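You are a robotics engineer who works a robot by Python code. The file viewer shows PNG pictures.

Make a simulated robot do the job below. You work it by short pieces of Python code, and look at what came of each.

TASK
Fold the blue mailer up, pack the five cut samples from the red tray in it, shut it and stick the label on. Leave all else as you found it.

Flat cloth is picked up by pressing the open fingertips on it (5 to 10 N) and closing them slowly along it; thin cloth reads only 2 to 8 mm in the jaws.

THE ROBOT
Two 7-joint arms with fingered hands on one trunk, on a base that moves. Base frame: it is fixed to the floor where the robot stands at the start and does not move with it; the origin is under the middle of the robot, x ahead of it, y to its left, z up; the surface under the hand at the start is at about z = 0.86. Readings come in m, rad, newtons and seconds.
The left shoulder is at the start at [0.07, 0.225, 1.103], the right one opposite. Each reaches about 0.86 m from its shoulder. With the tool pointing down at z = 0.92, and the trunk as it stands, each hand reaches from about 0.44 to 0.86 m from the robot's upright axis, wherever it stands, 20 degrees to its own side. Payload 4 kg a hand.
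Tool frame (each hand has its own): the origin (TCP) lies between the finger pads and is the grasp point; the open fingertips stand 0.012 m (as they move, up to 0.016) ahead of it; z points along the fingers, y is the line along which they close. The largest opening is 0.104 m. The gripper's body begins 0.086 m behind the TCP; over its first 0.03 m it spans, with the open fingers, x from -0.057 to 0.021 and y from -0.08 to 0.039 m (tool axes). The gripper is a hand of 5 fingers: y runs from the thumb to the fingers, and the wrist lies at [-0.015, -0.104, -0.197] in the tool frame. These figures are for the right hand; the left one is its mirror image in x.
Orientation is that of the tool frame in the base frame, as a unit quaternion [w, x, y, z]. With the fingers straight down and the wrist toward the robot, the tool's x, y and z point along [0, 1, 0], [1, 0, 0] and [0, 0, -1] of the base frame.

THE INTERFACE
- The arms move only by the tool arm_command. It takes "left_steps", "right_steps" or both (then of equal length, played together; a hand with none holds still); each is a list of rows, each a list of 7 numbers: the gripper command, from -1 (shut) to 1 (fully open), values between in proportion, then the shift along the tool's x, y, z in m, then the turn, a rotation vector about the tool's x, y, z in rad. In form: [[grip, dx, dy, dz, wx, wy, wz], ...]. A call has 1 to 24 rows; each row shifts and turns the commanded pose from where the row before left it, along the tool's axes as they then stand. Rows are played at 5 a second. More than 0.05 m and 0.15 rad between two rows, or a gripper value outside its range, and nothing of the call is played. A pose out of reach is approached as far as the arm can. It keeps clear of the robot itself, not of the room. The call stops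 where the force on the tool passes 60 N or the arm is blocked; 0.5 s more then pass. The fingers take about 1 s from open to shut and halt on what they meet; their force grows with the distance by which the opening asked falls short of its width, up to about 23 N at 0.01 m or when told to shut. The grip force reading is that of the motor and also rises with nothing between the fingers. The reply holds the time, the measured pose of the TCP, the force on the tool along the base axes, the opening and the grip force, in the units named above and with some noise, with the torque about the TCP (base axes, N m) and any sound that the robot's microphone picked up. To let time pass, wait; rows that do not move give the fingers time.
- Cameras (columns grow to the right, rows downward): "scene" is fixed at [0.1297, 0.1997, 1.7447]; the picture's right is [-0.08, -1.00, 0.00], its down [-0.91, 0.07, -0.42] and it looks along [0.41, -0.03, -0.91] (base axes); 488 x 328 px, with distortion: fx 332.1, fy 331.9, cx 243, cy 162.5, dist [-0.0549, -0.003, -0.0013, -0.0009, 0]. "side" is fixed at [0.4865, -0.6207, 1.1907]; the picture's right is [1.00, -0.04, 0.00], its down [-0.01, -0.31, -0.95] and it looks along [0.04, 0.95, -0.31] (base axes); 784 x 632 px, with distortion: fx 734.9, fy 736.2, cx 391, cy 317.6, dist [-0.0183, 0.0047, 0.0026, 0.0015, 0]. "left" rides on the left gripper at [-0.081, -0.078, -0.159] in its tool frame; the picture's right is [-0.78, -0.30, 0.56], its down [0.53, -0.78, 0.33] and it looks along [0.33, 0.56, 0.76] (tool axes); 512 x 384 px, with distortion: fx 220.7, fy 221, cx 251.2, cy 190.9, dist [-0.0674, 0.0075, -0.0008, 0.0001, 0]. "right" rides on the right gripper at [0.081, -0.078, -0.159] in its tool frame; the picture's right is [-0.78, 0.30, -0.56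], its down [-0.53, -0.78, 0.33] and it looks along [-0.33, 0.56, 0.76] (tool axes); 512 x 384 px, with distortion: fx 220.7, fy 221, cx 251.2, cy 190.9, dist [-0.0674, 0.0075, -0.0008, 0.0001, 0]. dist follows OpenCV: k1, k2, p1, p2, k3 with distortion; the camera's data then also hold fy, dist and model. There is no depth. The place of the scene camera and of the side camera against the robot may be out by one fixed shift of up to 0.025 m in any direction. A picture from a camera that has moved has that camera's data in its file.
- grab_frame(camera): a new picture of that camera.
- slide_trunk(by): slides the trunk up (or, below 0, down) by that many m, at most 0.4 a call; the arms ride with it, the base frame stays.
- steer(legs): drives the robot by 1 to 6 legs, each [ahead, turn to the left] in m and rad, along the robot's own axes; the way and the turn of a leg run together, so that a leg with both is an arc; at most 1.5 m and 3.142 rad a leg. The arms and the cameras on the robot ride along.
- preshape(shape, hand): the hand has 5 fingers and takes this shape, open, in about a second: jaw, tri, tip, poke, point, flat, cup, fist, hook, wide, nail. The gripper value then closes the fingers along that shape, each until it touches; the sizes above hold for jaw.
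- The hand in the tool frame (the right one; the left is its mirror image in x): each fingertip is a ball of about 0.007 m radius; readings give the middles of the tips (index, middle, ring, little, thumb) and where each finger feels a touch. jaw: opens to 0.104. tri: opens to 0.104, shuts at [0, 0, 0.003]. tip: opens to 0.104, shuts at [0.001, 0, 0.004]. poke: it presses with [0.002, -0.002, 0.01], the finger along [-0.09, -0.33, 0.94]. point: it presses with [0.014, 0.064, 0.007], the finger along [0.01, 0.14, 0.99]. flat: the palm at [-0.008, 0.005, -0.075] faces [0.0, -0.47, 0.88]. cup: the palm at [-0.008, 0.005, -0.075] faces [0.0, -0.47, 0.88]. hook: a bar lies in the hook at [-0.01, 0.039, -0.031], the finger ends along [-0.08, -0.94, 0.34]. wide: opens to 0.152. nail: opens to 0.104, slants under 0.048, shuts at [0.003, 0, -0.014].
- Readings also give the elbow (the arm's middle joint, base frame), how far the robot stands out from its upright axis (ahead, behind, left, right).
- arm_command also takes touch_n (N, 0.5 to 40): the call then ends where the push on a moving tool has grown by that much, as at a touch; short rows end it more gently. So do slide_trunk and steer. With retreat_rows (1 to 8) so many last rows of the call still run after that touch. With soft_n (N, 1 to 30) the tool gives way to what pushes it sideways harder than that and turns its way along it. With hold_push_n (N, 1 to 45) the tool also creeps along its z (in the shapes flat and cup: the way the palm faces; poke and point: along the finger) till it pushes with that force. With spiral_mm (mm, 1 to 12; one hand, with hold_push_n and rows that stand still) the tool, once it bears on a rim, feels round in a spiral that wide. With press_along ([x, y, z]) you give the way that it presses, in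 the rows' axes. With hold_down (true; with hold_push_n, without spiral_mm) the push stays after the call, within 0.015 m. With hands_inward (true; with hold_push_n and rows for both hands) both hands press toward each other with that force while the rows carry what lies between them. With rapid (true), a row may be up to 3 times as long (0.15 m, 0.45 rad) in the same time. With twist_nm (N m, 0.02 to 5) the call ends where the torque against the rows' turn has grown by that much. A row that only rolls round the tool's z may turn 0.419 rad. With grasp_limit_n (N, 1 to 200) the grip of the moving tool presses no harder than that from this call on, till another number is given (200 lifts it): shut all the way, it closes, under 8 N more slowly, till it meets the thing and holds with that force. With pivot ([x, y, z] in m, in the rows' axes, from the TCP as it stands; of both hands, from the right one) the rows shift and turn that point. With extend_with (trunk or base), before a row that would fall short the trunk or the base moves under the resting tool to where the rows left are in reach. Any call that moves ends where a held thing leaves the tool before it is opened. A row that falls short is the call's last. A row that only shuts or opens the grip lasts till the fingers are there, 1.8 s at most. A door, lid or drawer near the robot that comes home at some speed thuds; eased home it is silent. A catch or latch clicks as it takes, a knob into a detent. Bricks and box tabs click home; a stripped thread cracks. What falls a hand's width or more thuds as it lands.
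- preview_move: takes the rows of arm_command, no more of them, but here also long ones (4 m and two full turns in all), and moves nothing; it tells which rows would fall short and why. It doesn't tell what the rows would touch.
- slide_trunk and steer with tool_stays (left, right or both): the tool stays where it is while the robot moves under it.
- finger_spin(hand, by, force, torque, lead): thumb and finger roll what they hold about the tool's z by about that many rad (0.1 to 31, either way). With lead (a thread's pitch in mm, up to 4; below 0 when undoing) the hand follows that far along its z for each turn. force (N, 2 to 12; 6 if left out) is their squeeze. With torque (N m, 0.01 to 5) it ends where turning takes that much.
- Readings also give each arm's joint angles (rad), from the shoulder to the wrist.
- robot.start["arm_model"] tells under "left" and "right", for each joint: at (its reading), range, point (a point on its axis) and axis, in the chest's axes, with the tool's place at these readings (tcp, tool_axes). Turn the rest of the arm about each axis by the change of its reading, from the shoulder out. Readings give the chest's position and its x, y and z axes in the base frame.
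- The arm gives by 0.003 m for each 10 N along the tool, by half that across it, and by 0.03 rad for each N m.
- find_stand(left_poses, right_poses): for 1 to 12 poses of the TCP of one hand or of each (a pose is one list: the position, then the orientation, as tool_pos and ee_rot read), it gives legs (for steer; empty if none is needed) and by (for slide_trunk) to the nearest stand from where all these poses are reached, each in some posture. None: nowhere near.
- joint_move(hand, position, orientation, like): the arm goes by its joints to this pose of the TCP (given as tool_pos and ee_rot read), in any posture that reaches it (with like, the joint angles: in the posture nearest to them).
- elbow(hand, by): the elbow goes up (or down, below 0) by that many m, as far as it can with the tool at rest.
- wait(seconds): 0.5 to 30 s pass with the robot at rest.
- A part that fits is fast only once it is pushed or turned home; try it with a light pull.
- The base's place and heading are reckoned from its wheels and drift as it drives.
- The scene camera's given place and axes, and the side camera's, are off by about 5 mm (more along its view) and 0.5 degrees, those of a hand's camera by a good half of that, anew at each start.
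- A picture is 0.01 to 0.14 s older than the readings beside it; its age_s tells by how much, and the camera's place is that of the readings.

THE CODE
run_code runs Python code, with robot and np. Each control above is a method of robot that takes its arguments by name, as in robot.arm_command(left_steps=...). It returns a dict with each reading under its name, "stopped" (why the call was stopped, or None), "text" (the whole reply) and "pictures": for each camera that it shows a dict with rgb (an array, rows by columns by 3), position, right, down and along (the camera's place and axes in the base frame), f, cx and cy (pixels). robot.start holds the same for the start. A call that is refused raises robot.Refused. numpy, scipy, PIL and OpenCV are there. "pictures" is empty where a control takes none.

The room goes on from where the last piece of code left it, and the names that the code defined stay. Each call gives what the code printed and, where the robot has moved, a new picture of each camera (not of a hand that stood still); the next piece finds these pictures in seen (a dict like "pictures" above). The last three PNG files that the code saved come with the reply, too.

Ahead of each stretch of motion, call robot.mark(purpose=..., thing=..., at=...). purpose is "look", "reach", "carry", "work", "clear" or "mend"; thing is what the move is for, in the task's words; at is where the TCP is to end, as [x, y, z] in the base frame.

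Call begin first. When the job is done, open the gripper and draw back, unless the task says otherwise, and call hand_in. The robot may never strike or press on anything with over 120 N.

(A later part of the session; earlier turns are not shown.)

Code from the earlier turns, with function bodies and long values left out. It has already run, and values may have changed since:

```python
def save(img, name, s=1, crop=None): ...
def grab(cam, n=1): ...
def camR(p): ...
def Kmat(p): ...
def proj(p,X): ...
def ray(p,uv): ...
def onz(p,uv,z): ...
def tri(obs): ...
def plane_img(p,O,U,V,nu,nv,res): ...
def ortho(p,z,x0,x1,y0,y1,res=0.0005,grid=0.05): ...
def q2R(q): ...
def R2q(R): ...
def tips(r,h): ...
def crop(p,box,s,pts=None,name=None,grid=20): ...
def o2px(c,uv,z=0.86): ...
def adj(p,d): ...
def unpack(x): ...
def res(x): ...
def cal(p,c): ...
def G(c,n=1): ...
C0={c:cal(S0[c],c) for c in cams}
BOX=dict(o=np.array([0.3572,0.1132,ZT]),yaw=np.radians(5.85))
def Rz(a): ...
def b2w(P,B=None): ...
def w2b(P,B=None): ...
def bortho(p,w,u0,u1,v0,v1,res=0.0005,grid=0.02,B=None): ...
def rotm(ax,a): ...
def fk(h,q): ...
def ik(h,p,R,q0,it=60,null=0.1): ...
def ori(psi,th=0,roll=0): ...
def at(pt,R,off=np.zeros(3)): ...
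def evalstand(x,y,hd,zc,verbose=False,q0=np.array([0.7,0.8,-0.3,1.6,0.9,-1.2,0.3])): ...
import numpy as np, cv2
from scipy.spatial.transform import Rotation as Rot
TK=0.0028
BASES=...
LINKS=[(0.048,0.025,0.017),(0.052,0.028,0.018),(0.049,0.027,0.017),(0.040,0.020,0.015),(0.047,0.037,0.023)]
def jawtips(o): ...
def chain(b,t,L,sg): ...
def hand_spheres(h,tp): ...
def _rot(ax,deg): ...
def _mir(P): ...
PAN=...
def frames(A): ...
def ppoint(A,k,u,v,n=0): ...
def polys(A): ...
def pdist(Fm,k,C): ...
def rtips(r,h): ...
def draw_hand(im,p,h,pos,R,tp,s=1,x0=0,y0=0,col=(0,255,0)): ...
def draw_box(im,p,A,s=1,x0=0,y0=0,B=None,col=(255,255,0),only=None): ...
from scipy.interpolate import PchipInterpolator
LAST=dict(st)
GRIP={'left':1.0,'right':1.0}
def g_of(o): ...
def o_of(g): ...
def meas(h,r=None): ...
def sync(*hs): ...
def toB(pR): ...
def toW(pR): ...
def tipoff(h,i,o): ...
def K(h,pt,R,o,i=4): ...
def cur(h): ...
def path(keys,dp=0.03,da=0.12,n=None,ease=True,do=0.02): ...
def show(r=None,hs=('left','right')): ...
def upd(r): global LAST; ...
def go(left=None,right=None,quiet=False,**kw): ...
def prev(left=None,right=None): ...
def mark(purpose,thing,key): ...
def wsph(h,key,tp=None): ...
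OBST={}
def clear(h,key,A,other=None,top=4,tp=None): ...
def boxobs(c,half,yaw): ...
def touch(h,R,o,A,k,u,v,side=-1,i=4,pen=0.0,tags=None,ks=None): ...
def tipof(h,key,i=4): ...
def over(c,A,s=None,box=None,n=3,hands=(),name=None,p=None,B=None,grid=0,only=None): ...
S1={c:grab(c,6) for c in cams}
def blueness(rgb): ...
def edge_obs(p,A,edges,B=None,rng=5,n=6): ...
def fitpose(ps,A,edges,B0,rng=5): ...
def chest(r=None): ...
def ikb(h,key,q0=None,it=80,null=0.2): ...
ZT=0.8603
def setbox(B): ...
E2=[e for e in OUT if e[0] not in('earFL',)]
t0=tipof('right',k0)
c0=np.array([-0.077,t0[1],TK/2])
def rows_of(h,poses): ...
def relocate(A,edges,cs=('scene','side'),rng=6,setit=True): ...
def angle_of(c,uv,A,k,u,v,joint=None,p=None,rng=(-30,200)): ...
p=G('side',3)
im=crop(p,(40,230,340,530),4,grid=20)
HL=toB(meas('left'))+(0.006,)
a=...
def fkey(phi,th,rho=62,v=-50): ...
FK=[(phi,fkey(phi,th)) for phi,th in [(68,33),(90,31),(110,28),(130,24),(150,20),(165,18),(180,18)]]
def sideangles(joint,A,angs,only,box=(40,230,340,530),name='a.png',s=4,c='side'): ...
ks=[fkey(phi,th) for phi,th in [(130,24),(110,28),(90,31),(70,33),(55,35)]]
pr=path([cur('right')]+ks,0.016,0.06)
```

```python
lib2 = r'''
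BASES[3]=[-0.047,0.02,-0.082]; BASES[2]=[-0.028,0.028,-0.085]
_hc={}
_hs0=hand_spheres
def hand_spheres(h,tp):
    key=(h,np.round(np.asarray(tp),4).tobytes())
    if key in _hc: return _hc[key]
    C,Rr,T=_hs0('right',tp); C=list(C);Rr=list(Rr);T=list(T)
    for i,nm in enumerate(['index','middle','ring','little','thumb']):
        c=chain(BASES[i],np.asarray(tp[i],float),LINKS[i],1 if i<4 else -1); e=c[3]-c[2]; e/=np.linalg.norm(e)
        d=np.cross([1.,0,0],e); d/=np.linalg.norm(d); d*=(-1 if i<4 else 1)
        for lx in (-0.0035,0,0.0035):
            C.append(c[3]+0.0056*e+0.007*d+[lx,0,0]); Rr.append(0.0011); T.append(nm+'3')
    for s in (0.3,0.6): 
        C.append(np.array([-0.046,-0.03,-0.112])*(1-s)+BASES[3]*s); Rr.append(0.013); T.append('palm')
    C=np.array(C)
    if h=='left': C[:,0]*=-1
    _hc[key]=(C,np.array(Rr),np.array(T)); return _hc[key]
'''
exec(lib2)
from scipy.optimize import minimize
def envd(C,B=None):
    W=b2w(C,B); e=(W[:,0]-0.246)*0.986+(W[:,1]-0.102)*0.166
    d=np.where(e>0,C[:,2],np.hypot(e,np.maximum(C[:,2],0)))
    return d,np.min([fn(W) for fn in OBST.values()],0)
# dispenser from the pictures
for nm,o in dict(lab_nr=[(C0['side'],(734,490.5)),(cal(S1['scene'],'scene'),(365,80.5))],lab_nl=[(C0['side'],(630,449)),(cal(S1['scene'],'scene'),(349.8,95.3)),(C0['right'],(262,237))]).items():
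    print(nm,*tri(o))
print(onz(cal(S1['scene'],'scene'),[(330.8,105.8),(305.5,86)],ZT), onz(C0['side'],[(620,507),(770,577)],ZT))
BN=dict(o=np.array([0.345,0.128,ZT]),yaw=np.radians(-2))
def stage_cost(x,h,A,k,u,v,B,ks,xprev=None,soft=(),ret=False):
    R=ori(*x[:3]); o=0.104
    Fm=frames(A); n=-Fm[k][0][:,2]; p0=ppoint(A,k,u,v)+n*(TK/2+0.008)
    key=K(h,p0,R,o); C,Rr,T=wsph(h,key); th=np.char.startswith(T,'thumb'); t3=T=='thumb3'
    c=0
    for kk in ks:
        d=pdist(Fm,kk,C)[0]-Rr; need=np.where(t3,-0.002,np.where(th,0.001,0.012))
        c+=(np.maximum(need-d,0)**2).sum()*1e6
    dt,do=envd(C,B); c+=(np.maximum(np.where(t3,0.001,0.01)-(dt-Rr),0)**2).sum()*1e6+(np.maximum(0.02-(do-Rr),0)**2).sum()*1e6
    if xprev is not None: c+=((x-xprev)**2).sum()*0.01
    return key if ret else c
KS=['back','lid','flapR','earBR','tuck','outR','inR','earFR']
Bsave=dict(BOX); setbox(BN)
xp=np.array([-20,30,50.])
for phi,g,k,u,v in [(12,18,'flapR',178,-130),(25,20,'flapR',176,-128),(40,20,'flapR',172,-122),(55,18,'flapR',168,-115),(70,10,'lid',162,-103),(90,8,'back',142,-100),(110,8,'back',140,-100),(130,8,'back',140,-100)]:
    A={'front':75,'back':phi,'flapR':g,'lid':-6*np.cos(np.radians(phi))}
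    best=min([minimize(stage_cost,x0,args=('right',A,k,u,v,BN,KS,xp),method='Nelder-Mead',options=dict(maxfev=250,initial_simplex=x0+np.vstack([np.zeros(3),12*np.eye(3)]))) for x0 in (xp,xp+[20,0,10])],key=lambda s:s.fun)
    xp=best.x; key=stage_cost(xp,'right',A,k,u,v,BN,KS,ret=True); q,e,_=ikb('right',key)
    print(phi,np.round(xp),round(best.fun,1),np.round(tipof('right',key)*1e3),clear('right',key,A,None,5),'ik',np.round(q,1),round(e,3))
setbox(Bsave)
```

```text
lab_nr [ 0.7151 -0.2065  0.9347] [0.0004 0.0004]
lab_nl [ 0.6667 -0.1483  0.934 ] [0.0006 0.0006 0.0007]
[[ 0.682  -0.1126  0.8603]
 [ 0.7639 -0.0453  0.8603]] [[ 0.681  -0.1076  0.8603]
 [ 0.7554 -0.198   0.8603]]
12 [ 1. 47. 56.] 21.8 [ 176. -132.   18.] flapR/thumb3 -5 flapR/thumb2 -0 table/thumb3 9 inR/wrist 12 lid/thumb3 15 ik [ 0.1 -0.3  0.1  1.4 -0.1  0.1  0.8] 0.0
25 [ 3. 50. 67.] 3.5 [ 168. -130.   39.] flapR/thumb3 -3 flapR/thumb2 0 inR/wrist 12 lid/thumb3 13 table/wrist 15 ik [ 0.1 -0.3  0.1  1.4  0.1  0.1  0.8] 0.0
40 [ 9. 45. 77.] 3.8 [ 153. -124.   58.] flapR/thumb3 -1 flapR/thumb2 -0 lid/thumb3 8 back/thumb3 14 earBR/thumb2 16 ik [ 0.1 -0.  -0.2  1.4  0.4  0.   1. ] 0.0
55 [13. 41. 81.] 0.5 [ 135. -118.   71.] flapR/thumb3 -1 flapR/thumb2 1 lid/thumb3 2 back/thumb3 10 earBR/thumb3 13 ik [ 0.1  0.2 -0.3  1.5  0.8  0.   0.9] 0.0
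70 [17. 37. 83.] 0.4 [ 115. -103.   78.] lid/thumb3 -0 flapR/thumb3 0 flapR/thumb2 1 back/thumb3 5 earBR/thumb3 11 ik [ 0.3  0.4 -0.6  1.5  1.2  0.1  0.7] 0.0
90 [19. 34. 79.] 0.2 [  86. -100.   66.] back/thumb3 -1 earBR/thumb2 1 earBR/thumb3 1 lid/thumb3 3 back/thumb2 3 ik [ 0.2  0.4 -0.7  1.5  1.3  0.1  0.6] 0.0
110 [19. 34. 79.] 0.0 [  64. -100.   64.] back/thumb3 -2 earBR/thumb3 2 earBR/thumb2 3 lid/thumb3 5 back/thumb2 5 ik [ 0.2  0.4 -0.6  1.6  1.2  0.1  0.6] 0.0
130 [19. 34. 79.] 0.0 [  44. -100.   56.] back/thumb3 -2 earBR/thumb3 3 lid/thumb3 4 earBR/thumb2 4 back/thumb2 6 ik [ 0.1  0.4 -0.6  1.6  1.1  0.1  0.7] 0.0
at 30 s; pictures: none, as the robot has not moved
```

```python
OBST['disp']=boxobs([0.759,-0.122,ZT+0.038],[0.056,0.059,0.04],np.radians(39.5))
OBST['label']=boxobs([0.712,-0.160,ZT+0.075],[0.03,0.04,0.004],np.radians(39.5))
ST={'front':75}
HL=toB(meas('left'))+(0.006,)
EK=[]
for b,fr,ps,th in [(-12,75,25,28),(0,75,27,28),(25,78,35,28),(50,80,48,28),(75,78,62,28),(100,74,76,27),(115,71,84,26),(128,69,90,25)]:
    A={'front':fr,'earFR':b}; k=touch('right',ori(ps,th,0),0.035,A,'earFR',-110,-170); EK.append((b,k))
    print(b,np.round(tipof('right',k)*1e3),clear('right',k,A,HL,5),np.round(ikb('right',k,np.array(LAST['right_joint angles']))[0],1))
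k0=cur('right'); mid=K('right',[-0.122,-0.12,0.04],ori(21,31,-3),0.035)
pr=path([k0,mid,EK[0][1]],0.025)
for k in pr: print(clear('right',k,ST,HL,3))
```

```text
-12 [-104. -167.   28.] earFR/thumb3 -0 earFR/thumb2 10 table/thumb3 18 front/index3 28 front/index2 29 [ 0.   0.8 -0.8  2.2 -0.1 -0.5  0.8]
0 [ -94. -170.   31.] earFR/thumb3 -0 earFR/thumb2 12 table/thumb3 21 outR/thumb3 23 topR/thumb3 31 [ 0.1  0.8 -0.8  2.1 -0.  -0.5  0.7]
25 [ -68. -168.   37.] earFR/thumb3 -0 earFR/thumb2 14 outR/thumb3 24 table/thumb3 27 topR/thumb3 32 [ 0.3  0.9 -1.   2.   0.2 -0.4  0.6]
50 [ -46. -157.   40.] earFR/thumb3 -0 earFR/thumb2 15 outR/thumb3 27 table/thumb3 30 outR/thumb2 42 [ 0.8  0.9 -1.4  1.9  0.7 -0.1  0.3]
75 [ -34. -137.   44.] earFR/thumb3 -0 earFR/thumb2 15 outR/thumb3 31 table/thumb3 34 base/thumb3 36 [ 1.3  0.8 -2.   1.8  0.4  0.2  0.8]
100 [ -33. -114.   48.] earFR/thumb3 -0 earFR/thumb2 15 base/thumb3 36 outR/thumb3 36 table/thumb3 38 [ 1.3  0.7 -2.   1.6 -0.2  0.4  1.3]
115 [-37. -99.  50.] earFR/thumb3 -0 earFR/thumb2 15 base/thumb3 37 table/thumb3 40 outR/thumb3 41 [ 1.3  0.7 -1.9  1.6 -0.3  0.5  1.4]
128 [-44. -88.  50.] earFR/thumb3 -0 earFR/thumb2 15 base/thumb3 37 table/thumb3 40 front/thumb3 40 [ 1.3  0.6 -1.9  1.5 -0.4  0.6  1.4]
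front/index3 3 front/index2 12 earFR/little3 31
front/index3 2 front/index2 9 earFR/little3 19
front/index3 1 front/index2 6 earFR/middle3 10
front/index3 1 earFR/index3 2 front/index2 5
earFR/index3 9 earFR/index2 13 front/index3 17
earFR/thumb3 11 earFR/index2 18 table/thumb3 18
at 30 s; pictures: none, as the robot has not moved
```

```python
mid=K('right',[-0.118,-0.10,0.056],ori(21,34,-3),0.035); mid2=K('right',[-0.113,-0.15,0.05],ori(24,32,0),0.035)
p1=path([k0,mid,mid2,EK[0][1]],0.028,ease=False)
print([clear('right',k,ST,HL,1) for k in p1])
p2=path([k for b,k in EK],0.014,0.11)
print(len(p1),len(p2)); prev(right=p1+p2)
mark('work','blue mailer, fold the right front ear',p2[-1])
r=go(right=p1+p2+[p2[-1]]*2)
_=over('side',{'front':72,'earFR':125},4,(100,270,380,530),name='a.png',only=['front','earFR'])
```

```text
['front/index3 7', 'front/index3 9', 'front/index3 9', 'earFR/index3 11', 'earFR/thumb3 11']
5 13
every row is in reach
right fingertips at the last pose, as now bent (base frame): [[0.336, 0.06, 0.93], [0.353, 0.064, 0.93], [0.369, 0.066, 0.933], [0.385, 0.067, 0.945], [0.353, 0.016, 0.909]]
t 34.0 stopped: None
right tcp [-43.2 -66.4  63.9] err [0.4 0.2 1.6] rot err 0.003 F [-0.3 -0.3  0. ] open 0.0343 ff 0.3 
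    thumb [-42.8 -87.5  50.2] index [-49.9 -42.6  70.8] q [ 1.56  0.47 -2.33  1.52  0.3   0.6   0.9 ] elbow [ 0.3  -0.33  1.27]
   | left_mean force: [-0.64, 4.21, 25.17]
   | left_still pressing with: 24
   | left_touch: [-, -, -, -, [-0.0046, -0.0137, 0.0116]]
   | right_mean force: [0.55, -0.54, 0.21]
   | right_touch: [-, -, -, -, [0.0039, -0.0199, 0.0067]]
   | right joints allow a turn about the tool's z of: [3.491, -4.538]
at 34 s; pictures: scene, right, side, a.png
```

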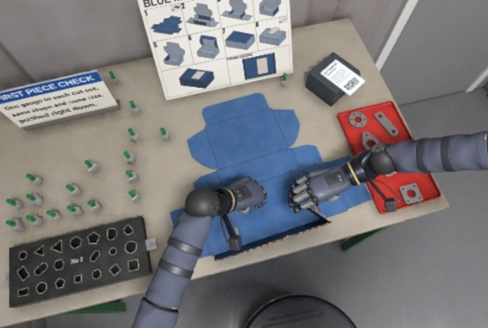

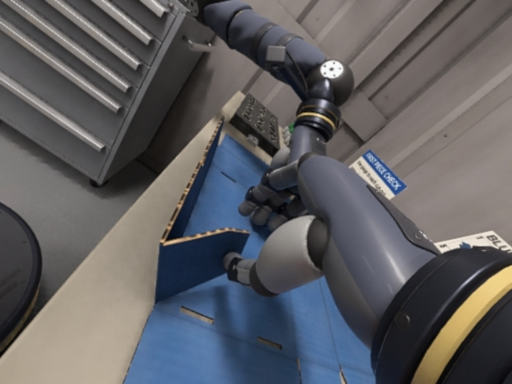

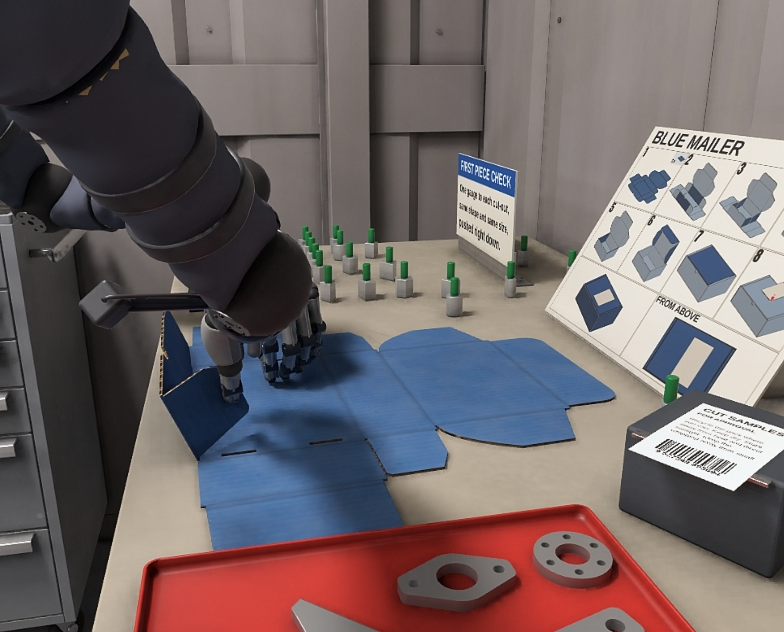

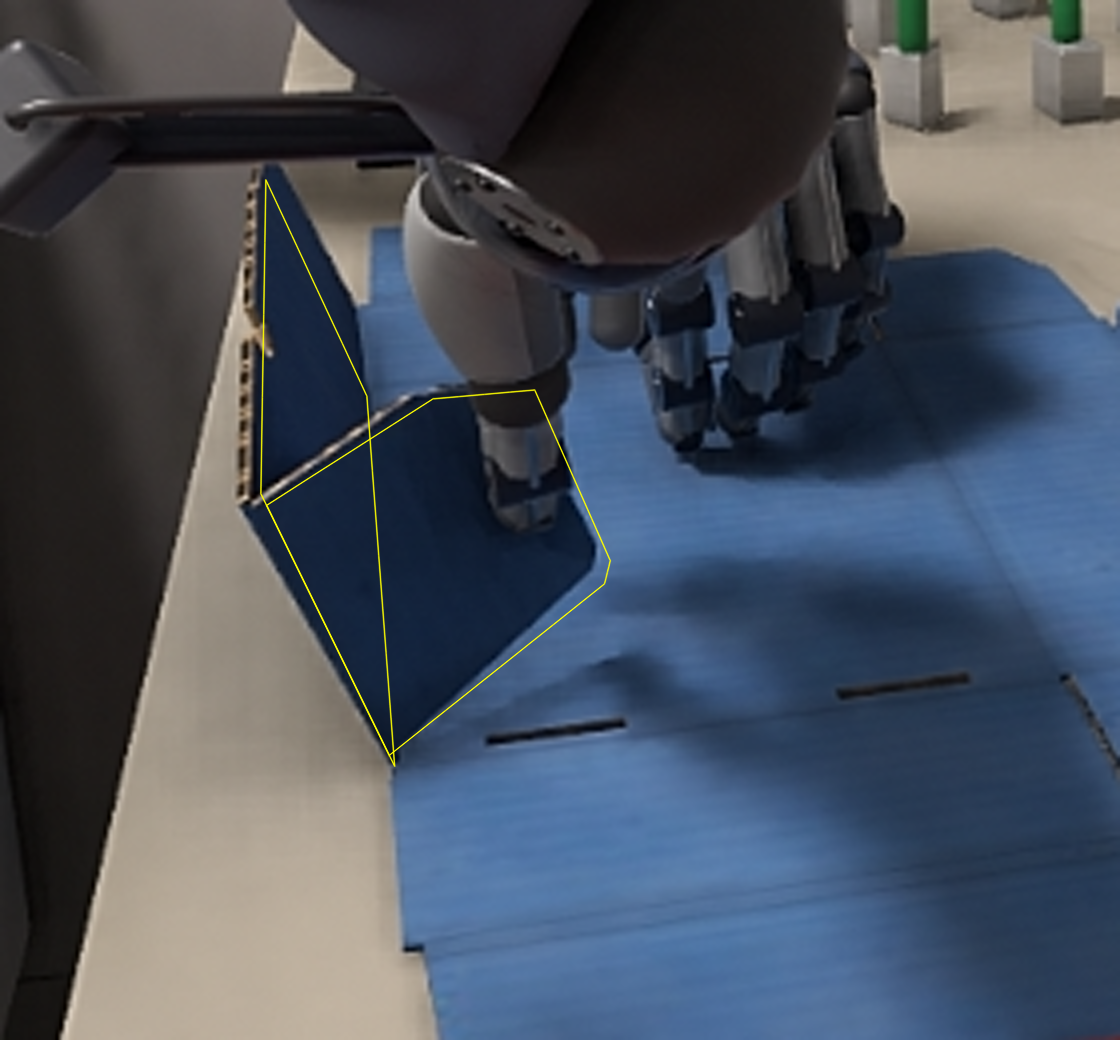

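```python
def conv(key,Bfrom,Bto=None):
    Bto=Bto or BOX; return (w2b(b2w(key[0],Bfrom),Bto),Rz(Bfrom['yaw']-Bto['yaw'])@key[1],key[2])
def follow(h,poses,q=None,null=0.03):
    q=np.array(LAST[h+'_joint angles']) if q is None else q; out=[]
    for k in poses:
        q,e,pts=ikb(h,k,q,25,null); c,Rc=chest(); out.append((q,e,w2b(pts@Rc.T+c)))
    return out
def forearm(pts,A):
    C=np.linspace(pts[5],pts[3],10); Fm=frames(A); dt,do=envd(C)
    return min([(pdist(Fm,k,C)[0].min()-0.042,k) for k in PAN]+[(dt.min()-0.042,'table'),(do.min()-0.042,'obst')])
Bsave=dict(o=BOX['o'].copy(),yaw=BOX['yaw']); setbox(BN)
BK=[]
for phi,g,k,u,v,o3 in [(12,20,'flapR',176,-128,(12,46,48)),(25,22,'flapR',175,-127,(14,46,52)),(40,22,'flapR',172,-122,(18,44,58)),(55,20,'flapR',168,-115,(24,42,62)),(70,14,'lid',162,-103,(30,40,64)),(90,10,'back',142,-100,(34,38,64)),(110,10,'back',140,-100,(36,36,62)),(130,10,'back',140,-100,(36,34,60))]:
    A={'front':75,'earFR':67,'back':phi,'flapR':g,'lid':-6*np.cos(np.radians(phi))}
    key=stage_cost(np.array(o3),'right',A,k,u,v,BN,KS,ret=True); BK.append((A,key))
    q,e,pts=ikb('right',key,np.array([0.3,0.5,-0.6,1.6,0.5,-0.3,0.6]),60,0.03); c,Rc=chest(); pts=w2b(pts@Rc.T+c)
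    print(phi,np.round(tipof('right',key)*1e3),'idx',np.round(tipof('right',key,0)*1e3),'wr',np.round(pts[5]*1e3),clear('right',key,A,None,5),np.round(q,1),forearm(pts,A))
setbox(Bsave)
WAIT=conv(K('right',[0.13,-0.215,0.05],ori(12,46,48),0.104),BN)
back=[k for b,k in EK if b in(115,100,75,50)][::-1]
up=K('right',[-0.035,-0.2,0.07],ori(45,32,10),0.06)
pr=path([cur('right')]+back+[up,WAIT],0.03,0.12)
for k,(q,e,pts) in zip(pr,follow('right',pr)): print(clear('right',k,{'front':75,'earFR':67},HL,2),np.round(q,1),round(e,3),forearm(pts,{'front':75,'earFR':67}))
prev(right=pr)
```

```text
12 [ 174. -130.   18.] idx [ 267. -170.   79.] wr [  22. -253.   77.] flapR/thumb3 -6 flapR/thumb2 -2 table/thumb3 8 lid/thumb3 15 earBR/thumb2 20 [ 0.2 -0.  -0.2  1.3  0.2 -0.   0.7] (np.float64(0.032574045193905006), 'inR')
25 [ 167. -129.   39.] idx [ 263. -170.   96.] wr [  20. -261.   93.] flapR/thumb3 -5 flapR/thumb2 -4 lid/thumb3 14 back/thumb3 19 earBR/thumb3 21 [ 0.2  0.  -0.2  1.4  0.3 -0.1  0.7] (np.float64(0.04401241853979073), 'obst')
40 [ 153. -124.   59.] idx [ 254. -160.  107.] wr [  22. -275.  105.] flapR/thumb2 -5 flapR/thumb3 -4 lid/thumb3 10 back/thumb3 14 earBR/thumb3 16 [ 0.2  0.2 -0.3  1.5  0.5 -0.1  0.8] (np.float64(0.05158837751078937), 'obst')
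55 [ 135. -118.   72.] idx [ 243. -142.  114.] wr [  27. -287.  114.] flapR/thumb2 -1 flapR/thumb3 -0 lid/thumb3 4 back/thumb3 9 earBR/thumb3 11 [ 0.3  0.3 -0.5  1.5  0.7 -0.1  0.8] (np.float64(0.05842929776560086), 'obst')
70 [ 115. -103.   78.] idx [ 226. -114.  116.] wr [  33. -286.  118.] lid/thumb3 -0 flapR/thumb3 0 flapR/thumb2 1 back/thumb3 4 lid/thumb2 9 [ 0.4  0.5 -0.7  1.5  0.9 -0.   0.8] (np.float64(0.06311434481151981), 'obst')
90 [  86. -100.   66.] idx [199. -99. 103.] wr [  24. -290.  110.] back/thumb3 -2 lid/thumb3 3 flapR/thumb3 3 earBR/thumb3 4 back/thumb2 5 [ 0.5  0.6 -1.   1.5  1.1  0.1  0.8] (np.float64(0.05429751613474968), 'obst')
110 [  64. -100.   64.] idx [176. -90. 101.] wr [  14. -292.  114.] back/thumb3 -2 lid/thumb3 6 earBR/thumb3 6 flapR/thumb3 6 earBR/thumb2 9 [ 0.5  0.6 -1.1  1.5  1.1  0.1  0.8] (np.float64(0.058521845667766435), 'obst')
130 [  44. -100.   56.] idx [155. -85.  93.] wr [  -1. -292.  113.] back/thumb3 -2 lid/thumb3 4 earBR/thumb3 8 flapR/thumb3 8 earBR/thumb2 12 [ 0.5  0.6 -1.   1.6  1.1  0.1  0.7] (np.float64(0.05760892179875183), 'obst')
earFR/thumb2 3 earFR/thumb3 13 [ 1.5  0.5 -2.3  1.5  0.3  0.6  0.9] 0.0 (np.float64(0.1233240599077626), 'earFR')
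earFR/thumb2 -6 earFR/thumb3 2 [ 1.5  0.6 -2.2  1.6  0.3  0.5  0.9] 0.0 (np.float64(0.1318559434282205), 'earFR')
earFR/thumb2 -9 earFR/thumb3 -8 [ 1.4  0.7 -2.1  1.6  0.3  0.4  0.9] 0.0 (np.float64(0.13373808063410833), 'obst')
earFR/thumb3 -8 earFR/thumb2 0 [ 1.3  0.8 -2.   1.7  0.3  0.2  0.9] 0.0 (np.float64(0.1301755867211888), 'obst')
earFR/thumb3 -4 earFR/thumb2 11 [ 1.2  0.8 -1.9  1.8  0.3  0.1  0.8] 0.0 (np.float64(0.1269640502922901), 'obst')
earFR/thumb3 7 earFR/thumb2 21 [ 1.   0.9 -1.7  1.9  0.3 -0.1  0.7] 0.0 (np.float64(0.12524769192046542), 'obst')
earFR/index3 10 earFR/index2 14 [ 0.9  0.9 -1.5  1.9  0.3 -0.1  0.7] 0.0 (np.float64(0.12757954320984158), 'obst')
earFR/index3 29 earFR/index2 41 [ 1.   1.  -1.7  1.9  0.4  0.   0.8] 0.0 (np.float64(0.14227719960363), 'obst')
earFR/thumb3 53 inR/thumb3 55 [ 1.   1.  -1.7  1.8  0.5  0.1  0.9] 0.0 (np.float64(0.13988935510768488), 'obst')
inR/thumb3 52 topR/thumb3 55 [ 0.9  1.  -1.5  1.8  0.5  0.2  0.8] 0.0 (np.float64(0.12930975221270016), 'obst')
inR/thumb3 49 table/thumb3 52 [ 0.8  1.  -1.4  1.7  0.5  0.2  0.8] 0.0 (np.float64(0.11851313683697154), 'obst')
inR/thumb3 46 table/thumb3 49 [ 0.7  1.  -1.3  1.7  0.6  0.2  0.8] 0.0 (np.float64(0.10762907002133928), 'obst')
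inR/thumb3 44 table/thumb3 46 [ 0.6  1.  -1.1  1.7  0.7  0.2  0.7] 0.0 (np.float64(0.09685075551263314), 'obst')
inR/thumb3 41 table/thumb3 44 [ 0.4  0.9 -0.9  1.7  0.7  0.2  0.6] 0.0 (np.float64(0.08646041604198842), 'obst')
inR/thumb3 39 table/thumb3 42 [ 0.3  0.8 -0.7  1.7  0.8  0.1  0.6] 0.0 (np.float64(0.07689800579948175), 'obst')
inR/thumb3 38 table/thumb3 41 [ 0.2  0.7 -0.5  1.7  0.8  0.   0.5] 0.0 (np.float64(0.06860281179554337), 'obst')
inR/thumb3 38 table/thumb3 41 [ 0.1  0.5 -0.3  1.7  0.8 -0.1  0.4] 0.0 (np.float64(0.061941830250978165), 'obst')
inR/thumb3 38 table/thumb3 40 [ 0.   0.3 -0.1  1.7  0.7 -0.2  0.4] 0.0 (np.float64(0.05713863866287453), 'obst')
inR/thumb3 38 table/thumb3 41 [-0.   0.1 -0.1  1.7  0.6 -0.2  0.4] 0.0 (np.float64(0.05546461403258795), 'obst')
every row is in reach
right fingertips at the last pose, as now bent (base frame): [[0.533, -0.12, 0.954], [0.535, -0.132, 0.942], [0.534, -0.145, 0.932], [0.53, -0.164, 0.926], [0.494, -0.105, 0.926]]
at 34 s; pictures: scene, side
```

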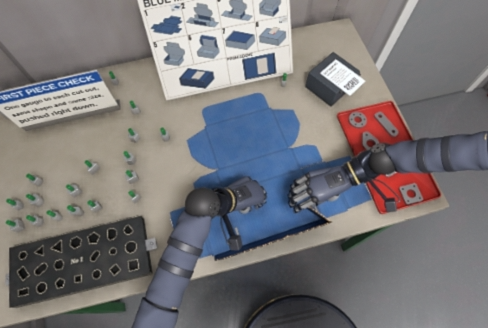

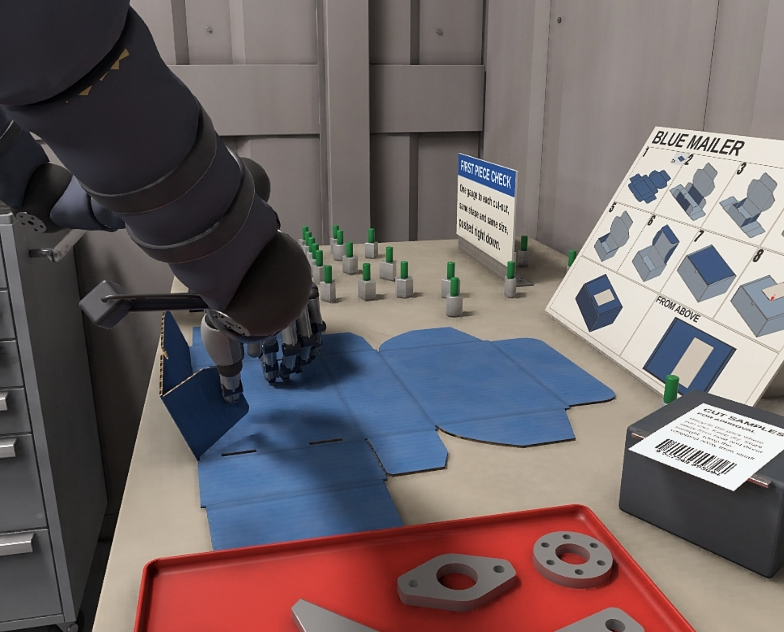

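```python
mark('reach','blue mailer, back wall',WAIT)
r=go(right=pr)
relocate({},E2)
p=G('side',3); a=over('side',{'front':73,'earFR':67},4,(100,270,380,530),p=p,only=['front','earFR'])
b=over('scene',{'front':73,'earFR':67},7,(190,170,370,280),only=['front','earFR'])
save(a,'a.png'); save(b,'b.png')
```

```text
Traceback (most recent call last):
  File "code29", line 3, in <module>
    r=go(right=pr)
  File "code10", line 63, in go
    r=upd(robot.arm_command(**a,**kw))
          ~~~~~~~~~~~~~~~~~^^^^^^^^^^
Refused: row 18 steps farther than a row can; nothing moved
at 34 s; pictures: scene, side
```

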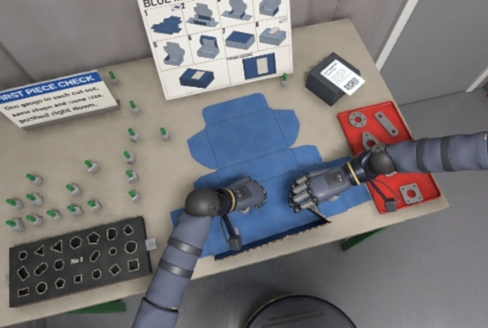

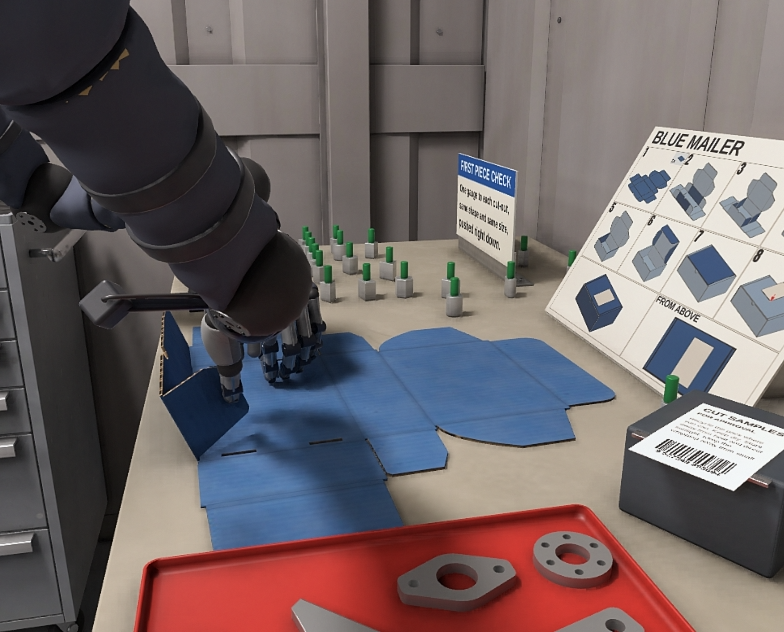

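```python
def path(keys,dp=0.03,da=0.12,n=None,ease=True,do=0.025):
    P=np.array([k[0] for k in keys]); Rs=Rot.from_matrix(np.array([k[1] for k in keys])); O=np.array([k[2] for k in keys])
    def ln(P,Rs,O,eps): return np.maximum.reduce([np.linalg.norm(np.diff(P,axis=0),axis=1)/dp,(Rs[:-1].inv()*Rs[1:]).magnitude()/da,np.abs(np.diff(O))/do,np.full(len(O)-1,eps)])
    s=np.r_[0,np.cumsum(ln(P,Rs,O,1e-3))]; Q=Rs.as_quat()
    for i in range(1,len(Q)):
        if Q[i]@Q[i-1]<0: Q[i]*=-1
    f=PchipInterpolator(s,np.c_[P,Q,O]); ss=np.linspace(0,s[-1],400); X=f(ss)
    t=np.r_[0,np.cumsum(ln(X[:,:3],Rot.from_quat(X[:,3:7]),X[:,7],1e-7))]
    if n is None: n=max(1,int(np.ceil(t[-1]+(1 if ease and t[-1]>2.5 else 0))))
    w=np.ones(n)
    if ease and n>3: w[0]=0.5; w[-1]=0.5
    X=f(np.interp(np.cumsum(w)/w.sum()*t[-1],t,ss)); X[-1]=np.r_[P[-1],Q[-1],O[-1]]
    return [(x[:3],Rot.from_quat(x[3:7]).as_matrix(),x[7]) for x in X]
pr=path([cur('right')]+back+[up,WAIT],0.03,0.13); print(len(pr))
mark('reach','blue mailer, back wall',WAIT)
r=go(right=pr)
Bprev=dict(o=BOX['o'].copy(),yaw=BOX['yaw'])
relocate({},[e for e in E2 if e[0] in('tuck','flapL','earBL','inL')]+[e for e in E2 if e[0]=='flapR'],setit=False)
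p=G('side',3); a=over('side',{'front':73,'earFR':67},4,(100,270,380,530),p=p,only=['front','earFR'])
b=over('scene',{'front':73,'earFR':67},7,(190,170,370,280),only=['front','earFR'])
save(a,'a.png'); save(b,'b.png')
```

```text
18
t 38.1 stopped: None
right tcp [  77.9 -254.4   78.6] err [-1.6  0.5 -0.7] rot err 0.005 F [0.  0.6 0. ] open 0.0987 ff 0.0 
    thumb [  41.3 -219.8   49.2] index [ 119.3 -283.3  110.4] q [-0.01  0.07 -0.01  1.68  0.79 -0.23  0.12] elbow [ 0.   -0.24  0.96]
   | left_still pressing with: 24
   | left_touch: [-, -, -, -, [-0.0027, -0.014, 0.0118]]
   | right joints allow a turn about the tool's z of: [0.175, -5.061]
box moved [-0.1 -0.5  0. ] deg 0.13 n 104 sd 0.54 -> o [0.3748 0.112  0.8603] yaw 13.73
at 38 s; pictures: scene, right, side, a.png, b.png
```

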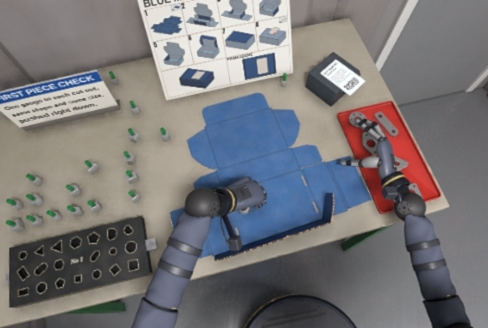

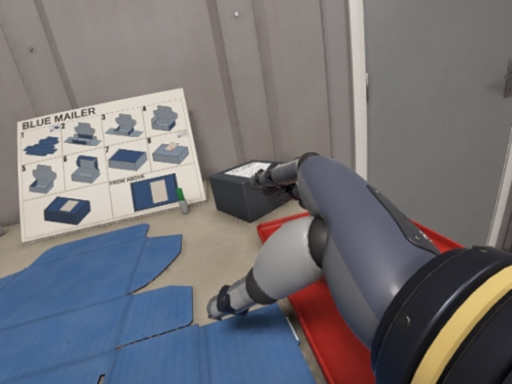

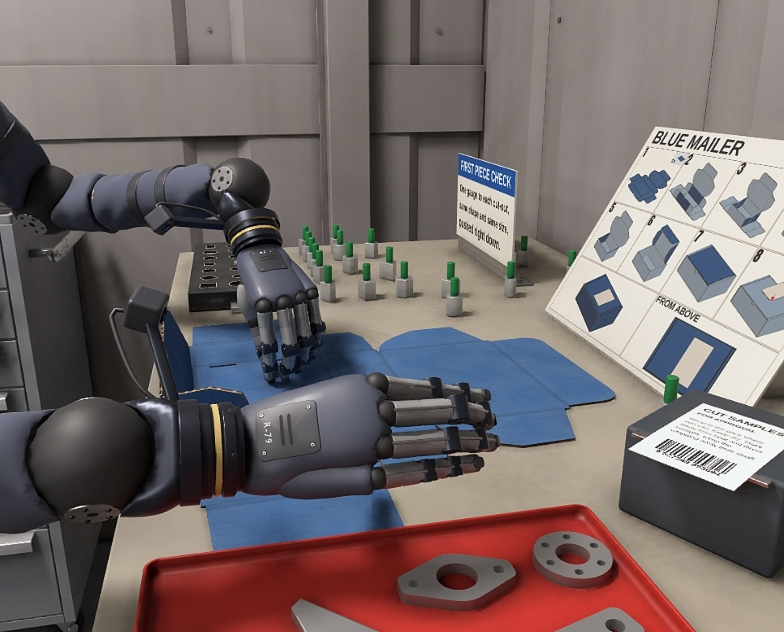

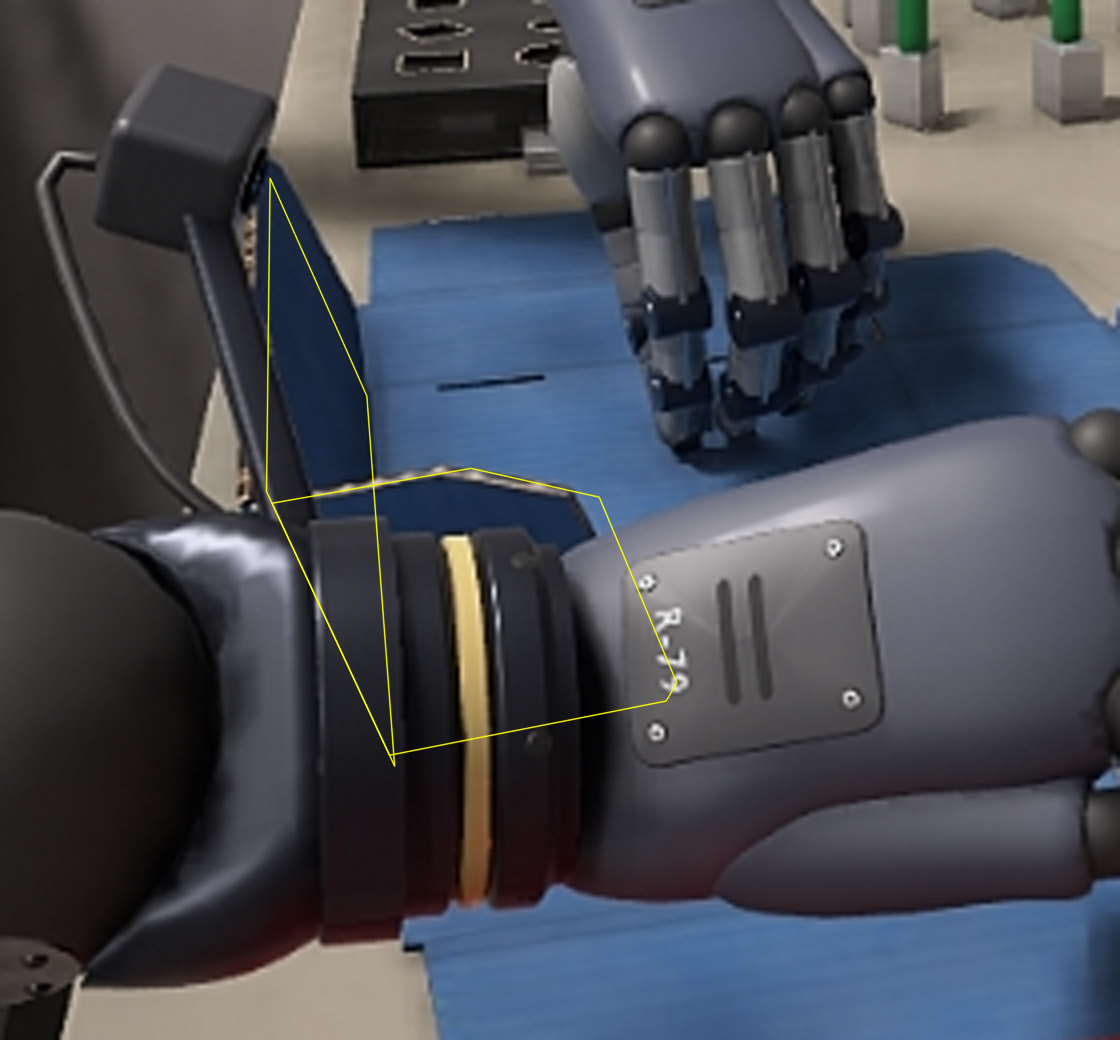

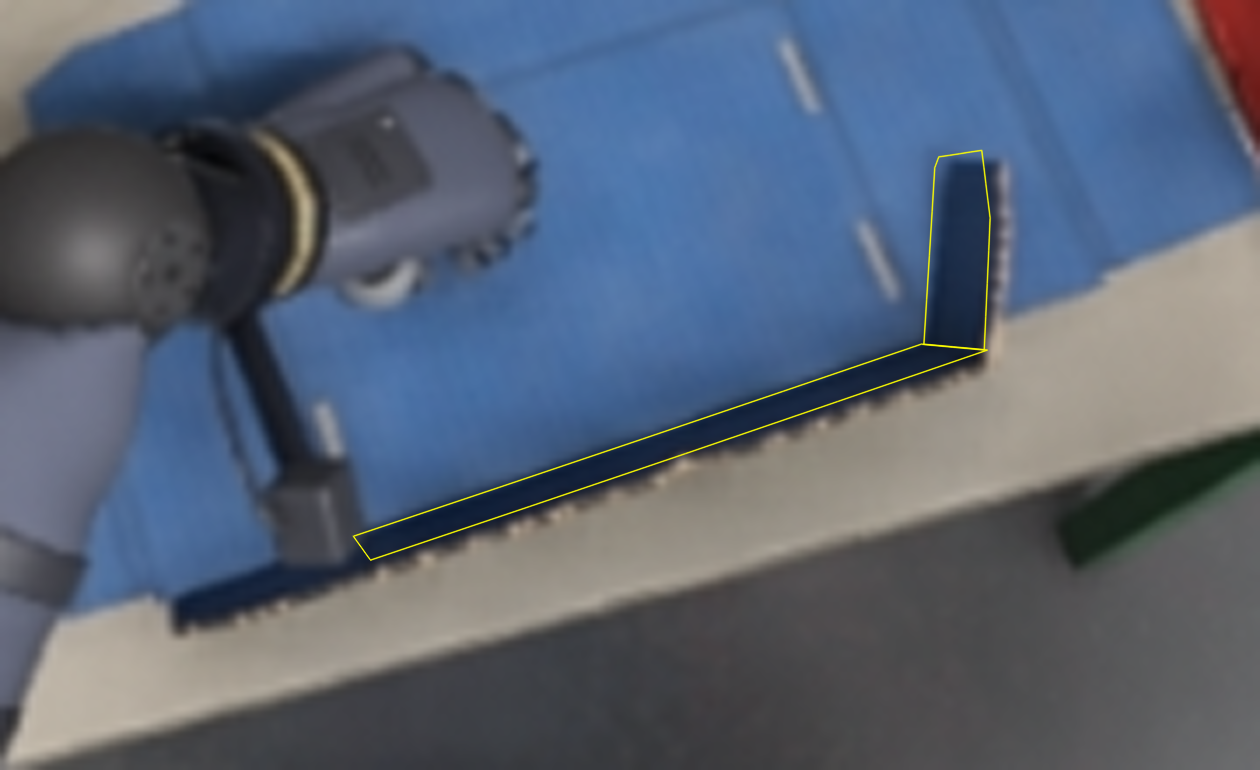

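```python
ST={'front':68,'earFR':62}
sync('left'); GRIP['left']=g_of(0.006)
PV=0.022
pin=ppoint(ST,'front',-77-49,PV*1e3); Rp=ori(0,18)
PIN=K('left',pin,Rp,0.045,None)
k0=cur('left')
l1=(k0[0]+[0,0,0.02],k0[1],0.006); l2=K('left',[-0.03,0.04,0.1],ori(-50,10),0.02,None); l3=K('left',pin-Rp[:,2]*0.055,ori(-4,18),0.045,None)
pl=path([k0,l1,l2,l3,PIN],0.025,0.13)
RIN=ori(47,46,48)
W2=conv(K('right',[0.19,-0.235,0.055],RIN,0.104),BN)
pr=path([cur('right'),W2],n=len(pl))
fl=follow('left',pl); fr=follow('right',pr)
for a,b,(q,e,pts),(q2,e2,pts2) in list(zip(pl,pr,fl,fr))[::2]+[(pl[-1],pr[-1],fl[-1],fr[-1])]: print(clear('left',a,ST,b,2),np.round(q,1),'|',clear('right',b,ST,None,2),np.round(q2,1),round(e2,3),forearm(pts2,ST))
prev(pl,pr)
mark('reach','blue mailer, front wall',PIN)
r=go(pl,pr)
relocate({},[e for e in E2 if e[0] in('tuck','flapL','earBL','inL','flapR','earBR')])
_=over('left',ST,2.2,name='a.png',hands=['left'])
```

```text
base/thumb3 11 table/thumb3 14 [ 0.4  0.6 -0.6  1.7  1.2 -1.2 -0.7] | inR/thumb3 38 table/thumb3 41 [ 0.   0.1 -0.   1.7  0.8 -0.2  0.1] 0.0 (np.float64(0.05513265595119773), 'obst')
base/thumb3 56 table/thumb3 58 [ 0.4  0.6 -0.5  1.9  1.1 -1.2 -0.4] | inR/thumb3 39 table/thumb3 41 [ 0.1  0.3 -0.2  1.6  1.  -0.2  0.1] 0.0 (np.float64(0.05521783800723871), 'obst')
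front/thumb2 66 front/thumb3 66 [ 0.3  0.6 -0.5  2.1  0.8 -1.2 -0.1] | inR/thumb3 39 table/thumb3 42 [ 0.2  0.5 -0.4  1.5  1.2 -0.1  0.1] 0.0 (np.float64(0.055930864513533386), 'obst')
front/thumb3 41 front/thumb2 42 [ 0.1  0.5 -0.5  2.3  0.4 -1.2  0.2] | inR/thumb3 40 table/thumb3 43 [ 0.5  0.7 -0.9  1.5  1.3  0.2  0.4] 0.0 (np.float64(0.05666346802479764), 'obst')
front/thumb3 13 front/thumb2 31 [-0.   0.4 -0.6  2.4  0.  -1.3  0.4] | inR/thumb3 41 label/ring3 44 [ 0.7  0.8 -1.2  1.4  1.1  0.3  0.8] 0.0 (np.float64(0.057401775927864586), 'obst')
front/thumb3 22 front/thumb2 43 [-0.1  0.2 -0.7  2.4 -0.4 -1.4  0.6] | label/little3 31 inR/thumb3 42 [ 0.9  0.8 -1.4  1.2  0.9  0.4  1.1] 0.0 (np.float64(0.05813414297386058), 'obst')
front/thumb3 22 front/index2 36 [-0.2  0.1 -0.7  2.3 -0.7 -1.4  0.7] | label/little3 20 disp/ring3 35 [ 1.   0.7 -1.6  1.1  0.8  0.5  1.3] 0.0 (np.float64(0.058864794574896386), 'obst')
front/middle3 21 table/thumb3 25 [-0.2  0.2 -0.7  2.2 -0.7 -1.3  0.8] | label/little3 16 disp/ring3 28 [ 1.   0.7 -1.7  1.   0.7  0.6  1.4] 0.0 (np.float64(0.05941448915812678), 'obst')
front/middle3 21 table/thumb3 25 [-0.2  0.2 -0.7  2.2 -0.7 -1.3  0.8] | label/little3 16 disp/ring3 28 [ 1.   0.7 -1.7  1.   0.7  0.6  1.4] 0.0 (np.float64(0.05941448915812678), 'obst')
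every row is in reach
left fingertips at the last pose, as now bent (base frame): [[0.287, 0.109, 0.895], [0.283, 0.125, 0.895], [0.279, 0.141, 0.899], [0.274, 0.156, 0.911], [0.266, 0.11, 0.89]]
right fingertips at the last pose, as now bent (base frame): [[0.626, -0.096, 0.976], [0.635, -0.104, 0.963], [0.643, -0.114, 0.953], [0.643, -0.138, 0.948], [0.527, -0.113, 0.915]]
t 42.2 stopped: None
left tcp [-97.4  23.9  36. ] err [ -2.    1.9 -10.8] rot err 0.011 F [ 0.1 -0.9  0.2] open 0.0431 ff 0.0 
    thumb [-125.3   23.4   23.8] index [-67.2  17.9  40.8] q [-0.21  0.2  -0.74  2.21 -0.72 -1.29  0.87] elbow [-0.12  0.27  0.96]
right tcp [ 144.4 -260.5   84.1] err [-0.8  2.1 -0.2] rot err 0.008 F [1.  0.1 0.4] open 0.0987 ff 0.0 
    thumb [  94.4 -252.5   55.1] index [ 195.1 -261.   115.6] q [ 1.03  0.71 -1.67  1.02  0.72  0.63  1.42] elbow [ 0.23 -0.4   1.15]
   | left joints allow a turn about the tool's z of: [5.76, -0.524]
   | right joints allow a turn about the tool's z of: [2.618, -0.524]
box moved [-0.4 -0.3  0. ] deg 0.09 n 111 sd 0.55 -> o [0.3745 0.1121 0.8603] yaw 13.7
at 42 s; pictures: scene, right, left, side, a.png
```

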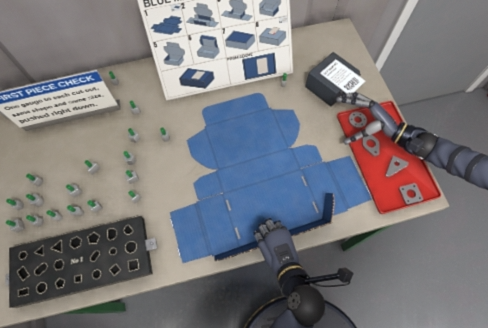

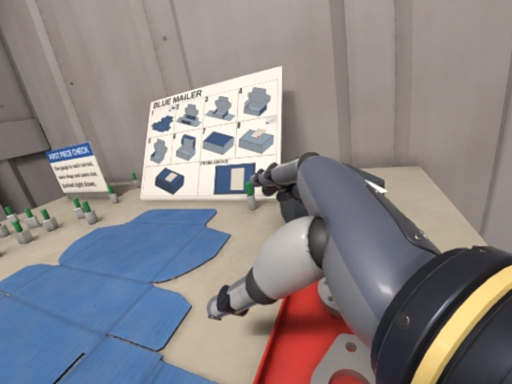

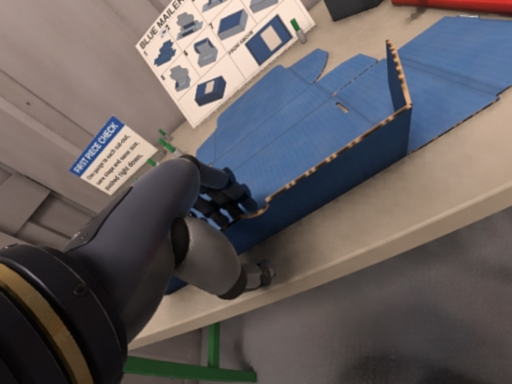

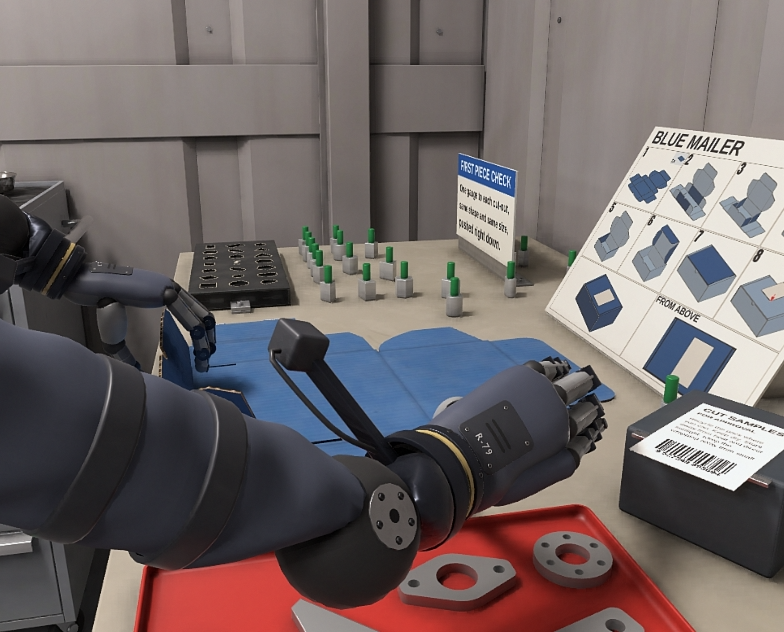

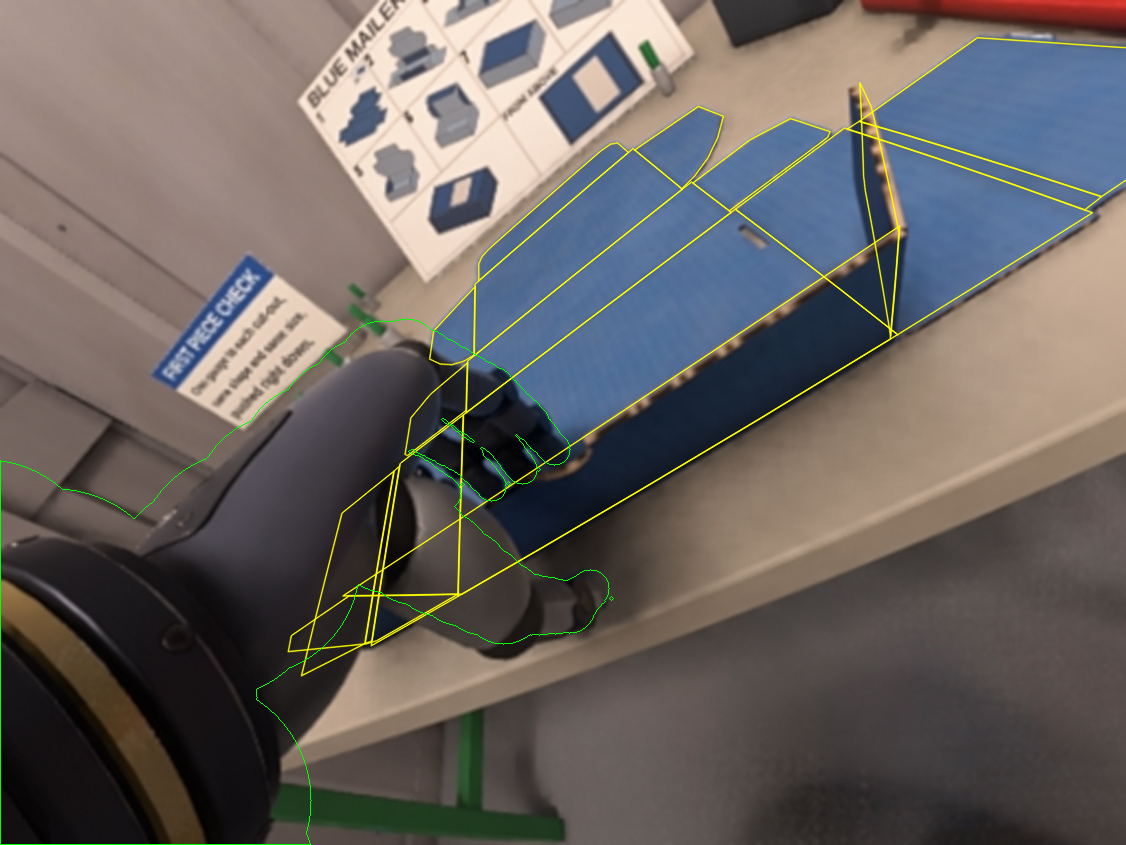

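```python
sync('left')
pin=ppoint(ST,'front',-77-43,PV*1e3); PIN=K('left',pin,Rp,0.0,None)
mark('reach','blue mailer, front wall',PIN)
r=go(left=[(PIN[0],PIN[1],0.02),(PIN[0],PIN[1],0.0),PIN,PIN,PIN],grasp_limit_n=15)
print(r['left_fingertips'])
relocate({},[e for e in E2 if e[0] in('tuck','flapL','earBL','inL','flapR','earBR')])
```

```text
t 44.7 stopped: None
left tcp [-92.8  19.5  40.9] err [ 0.3 -2.5 -0.4] rot err 0.006 F [0.5 0.1 0.4] open 0.0002 ff 14.5 
    thumb [-102.    20.2   34.5] index [-89.5  16.7  37.4] q [-0.17  0.22 -0.77  2.21 -0.71 -1.32  0.89] elbow [-0.11  0.28  0.97]
   | left_mean force: [0.19, -0.45, 0.14]
   | left_touch: [[-0.0026, -0.0018, 0.0048], [0.0102, -0.0021, 0.0029], [0.0276, -0.0035, 0.0023], -, [0.0008, -0.0066, 0.0022]]
   | right_mean force: [0.16, -0.11, -0.32]
   | left joints allow a turn about the tool's z of: [5.76, -0.698]
[[-0.0028, 0.0021, 0.0044], [0.0113, 0.0032, 0.0013], [0.0281, 0.0022, 0.0007], [0.043, 0.0026, -0.0109], [0.0007, -0.0107, 0.0033]]
box moved [-2.   1.9  0. ] deg -0.05 n 106 sd 0.45 -> o [0.3721 0.1134 0.8603] yaw 13.65
at 45 s; pictures: scene, left, side
```

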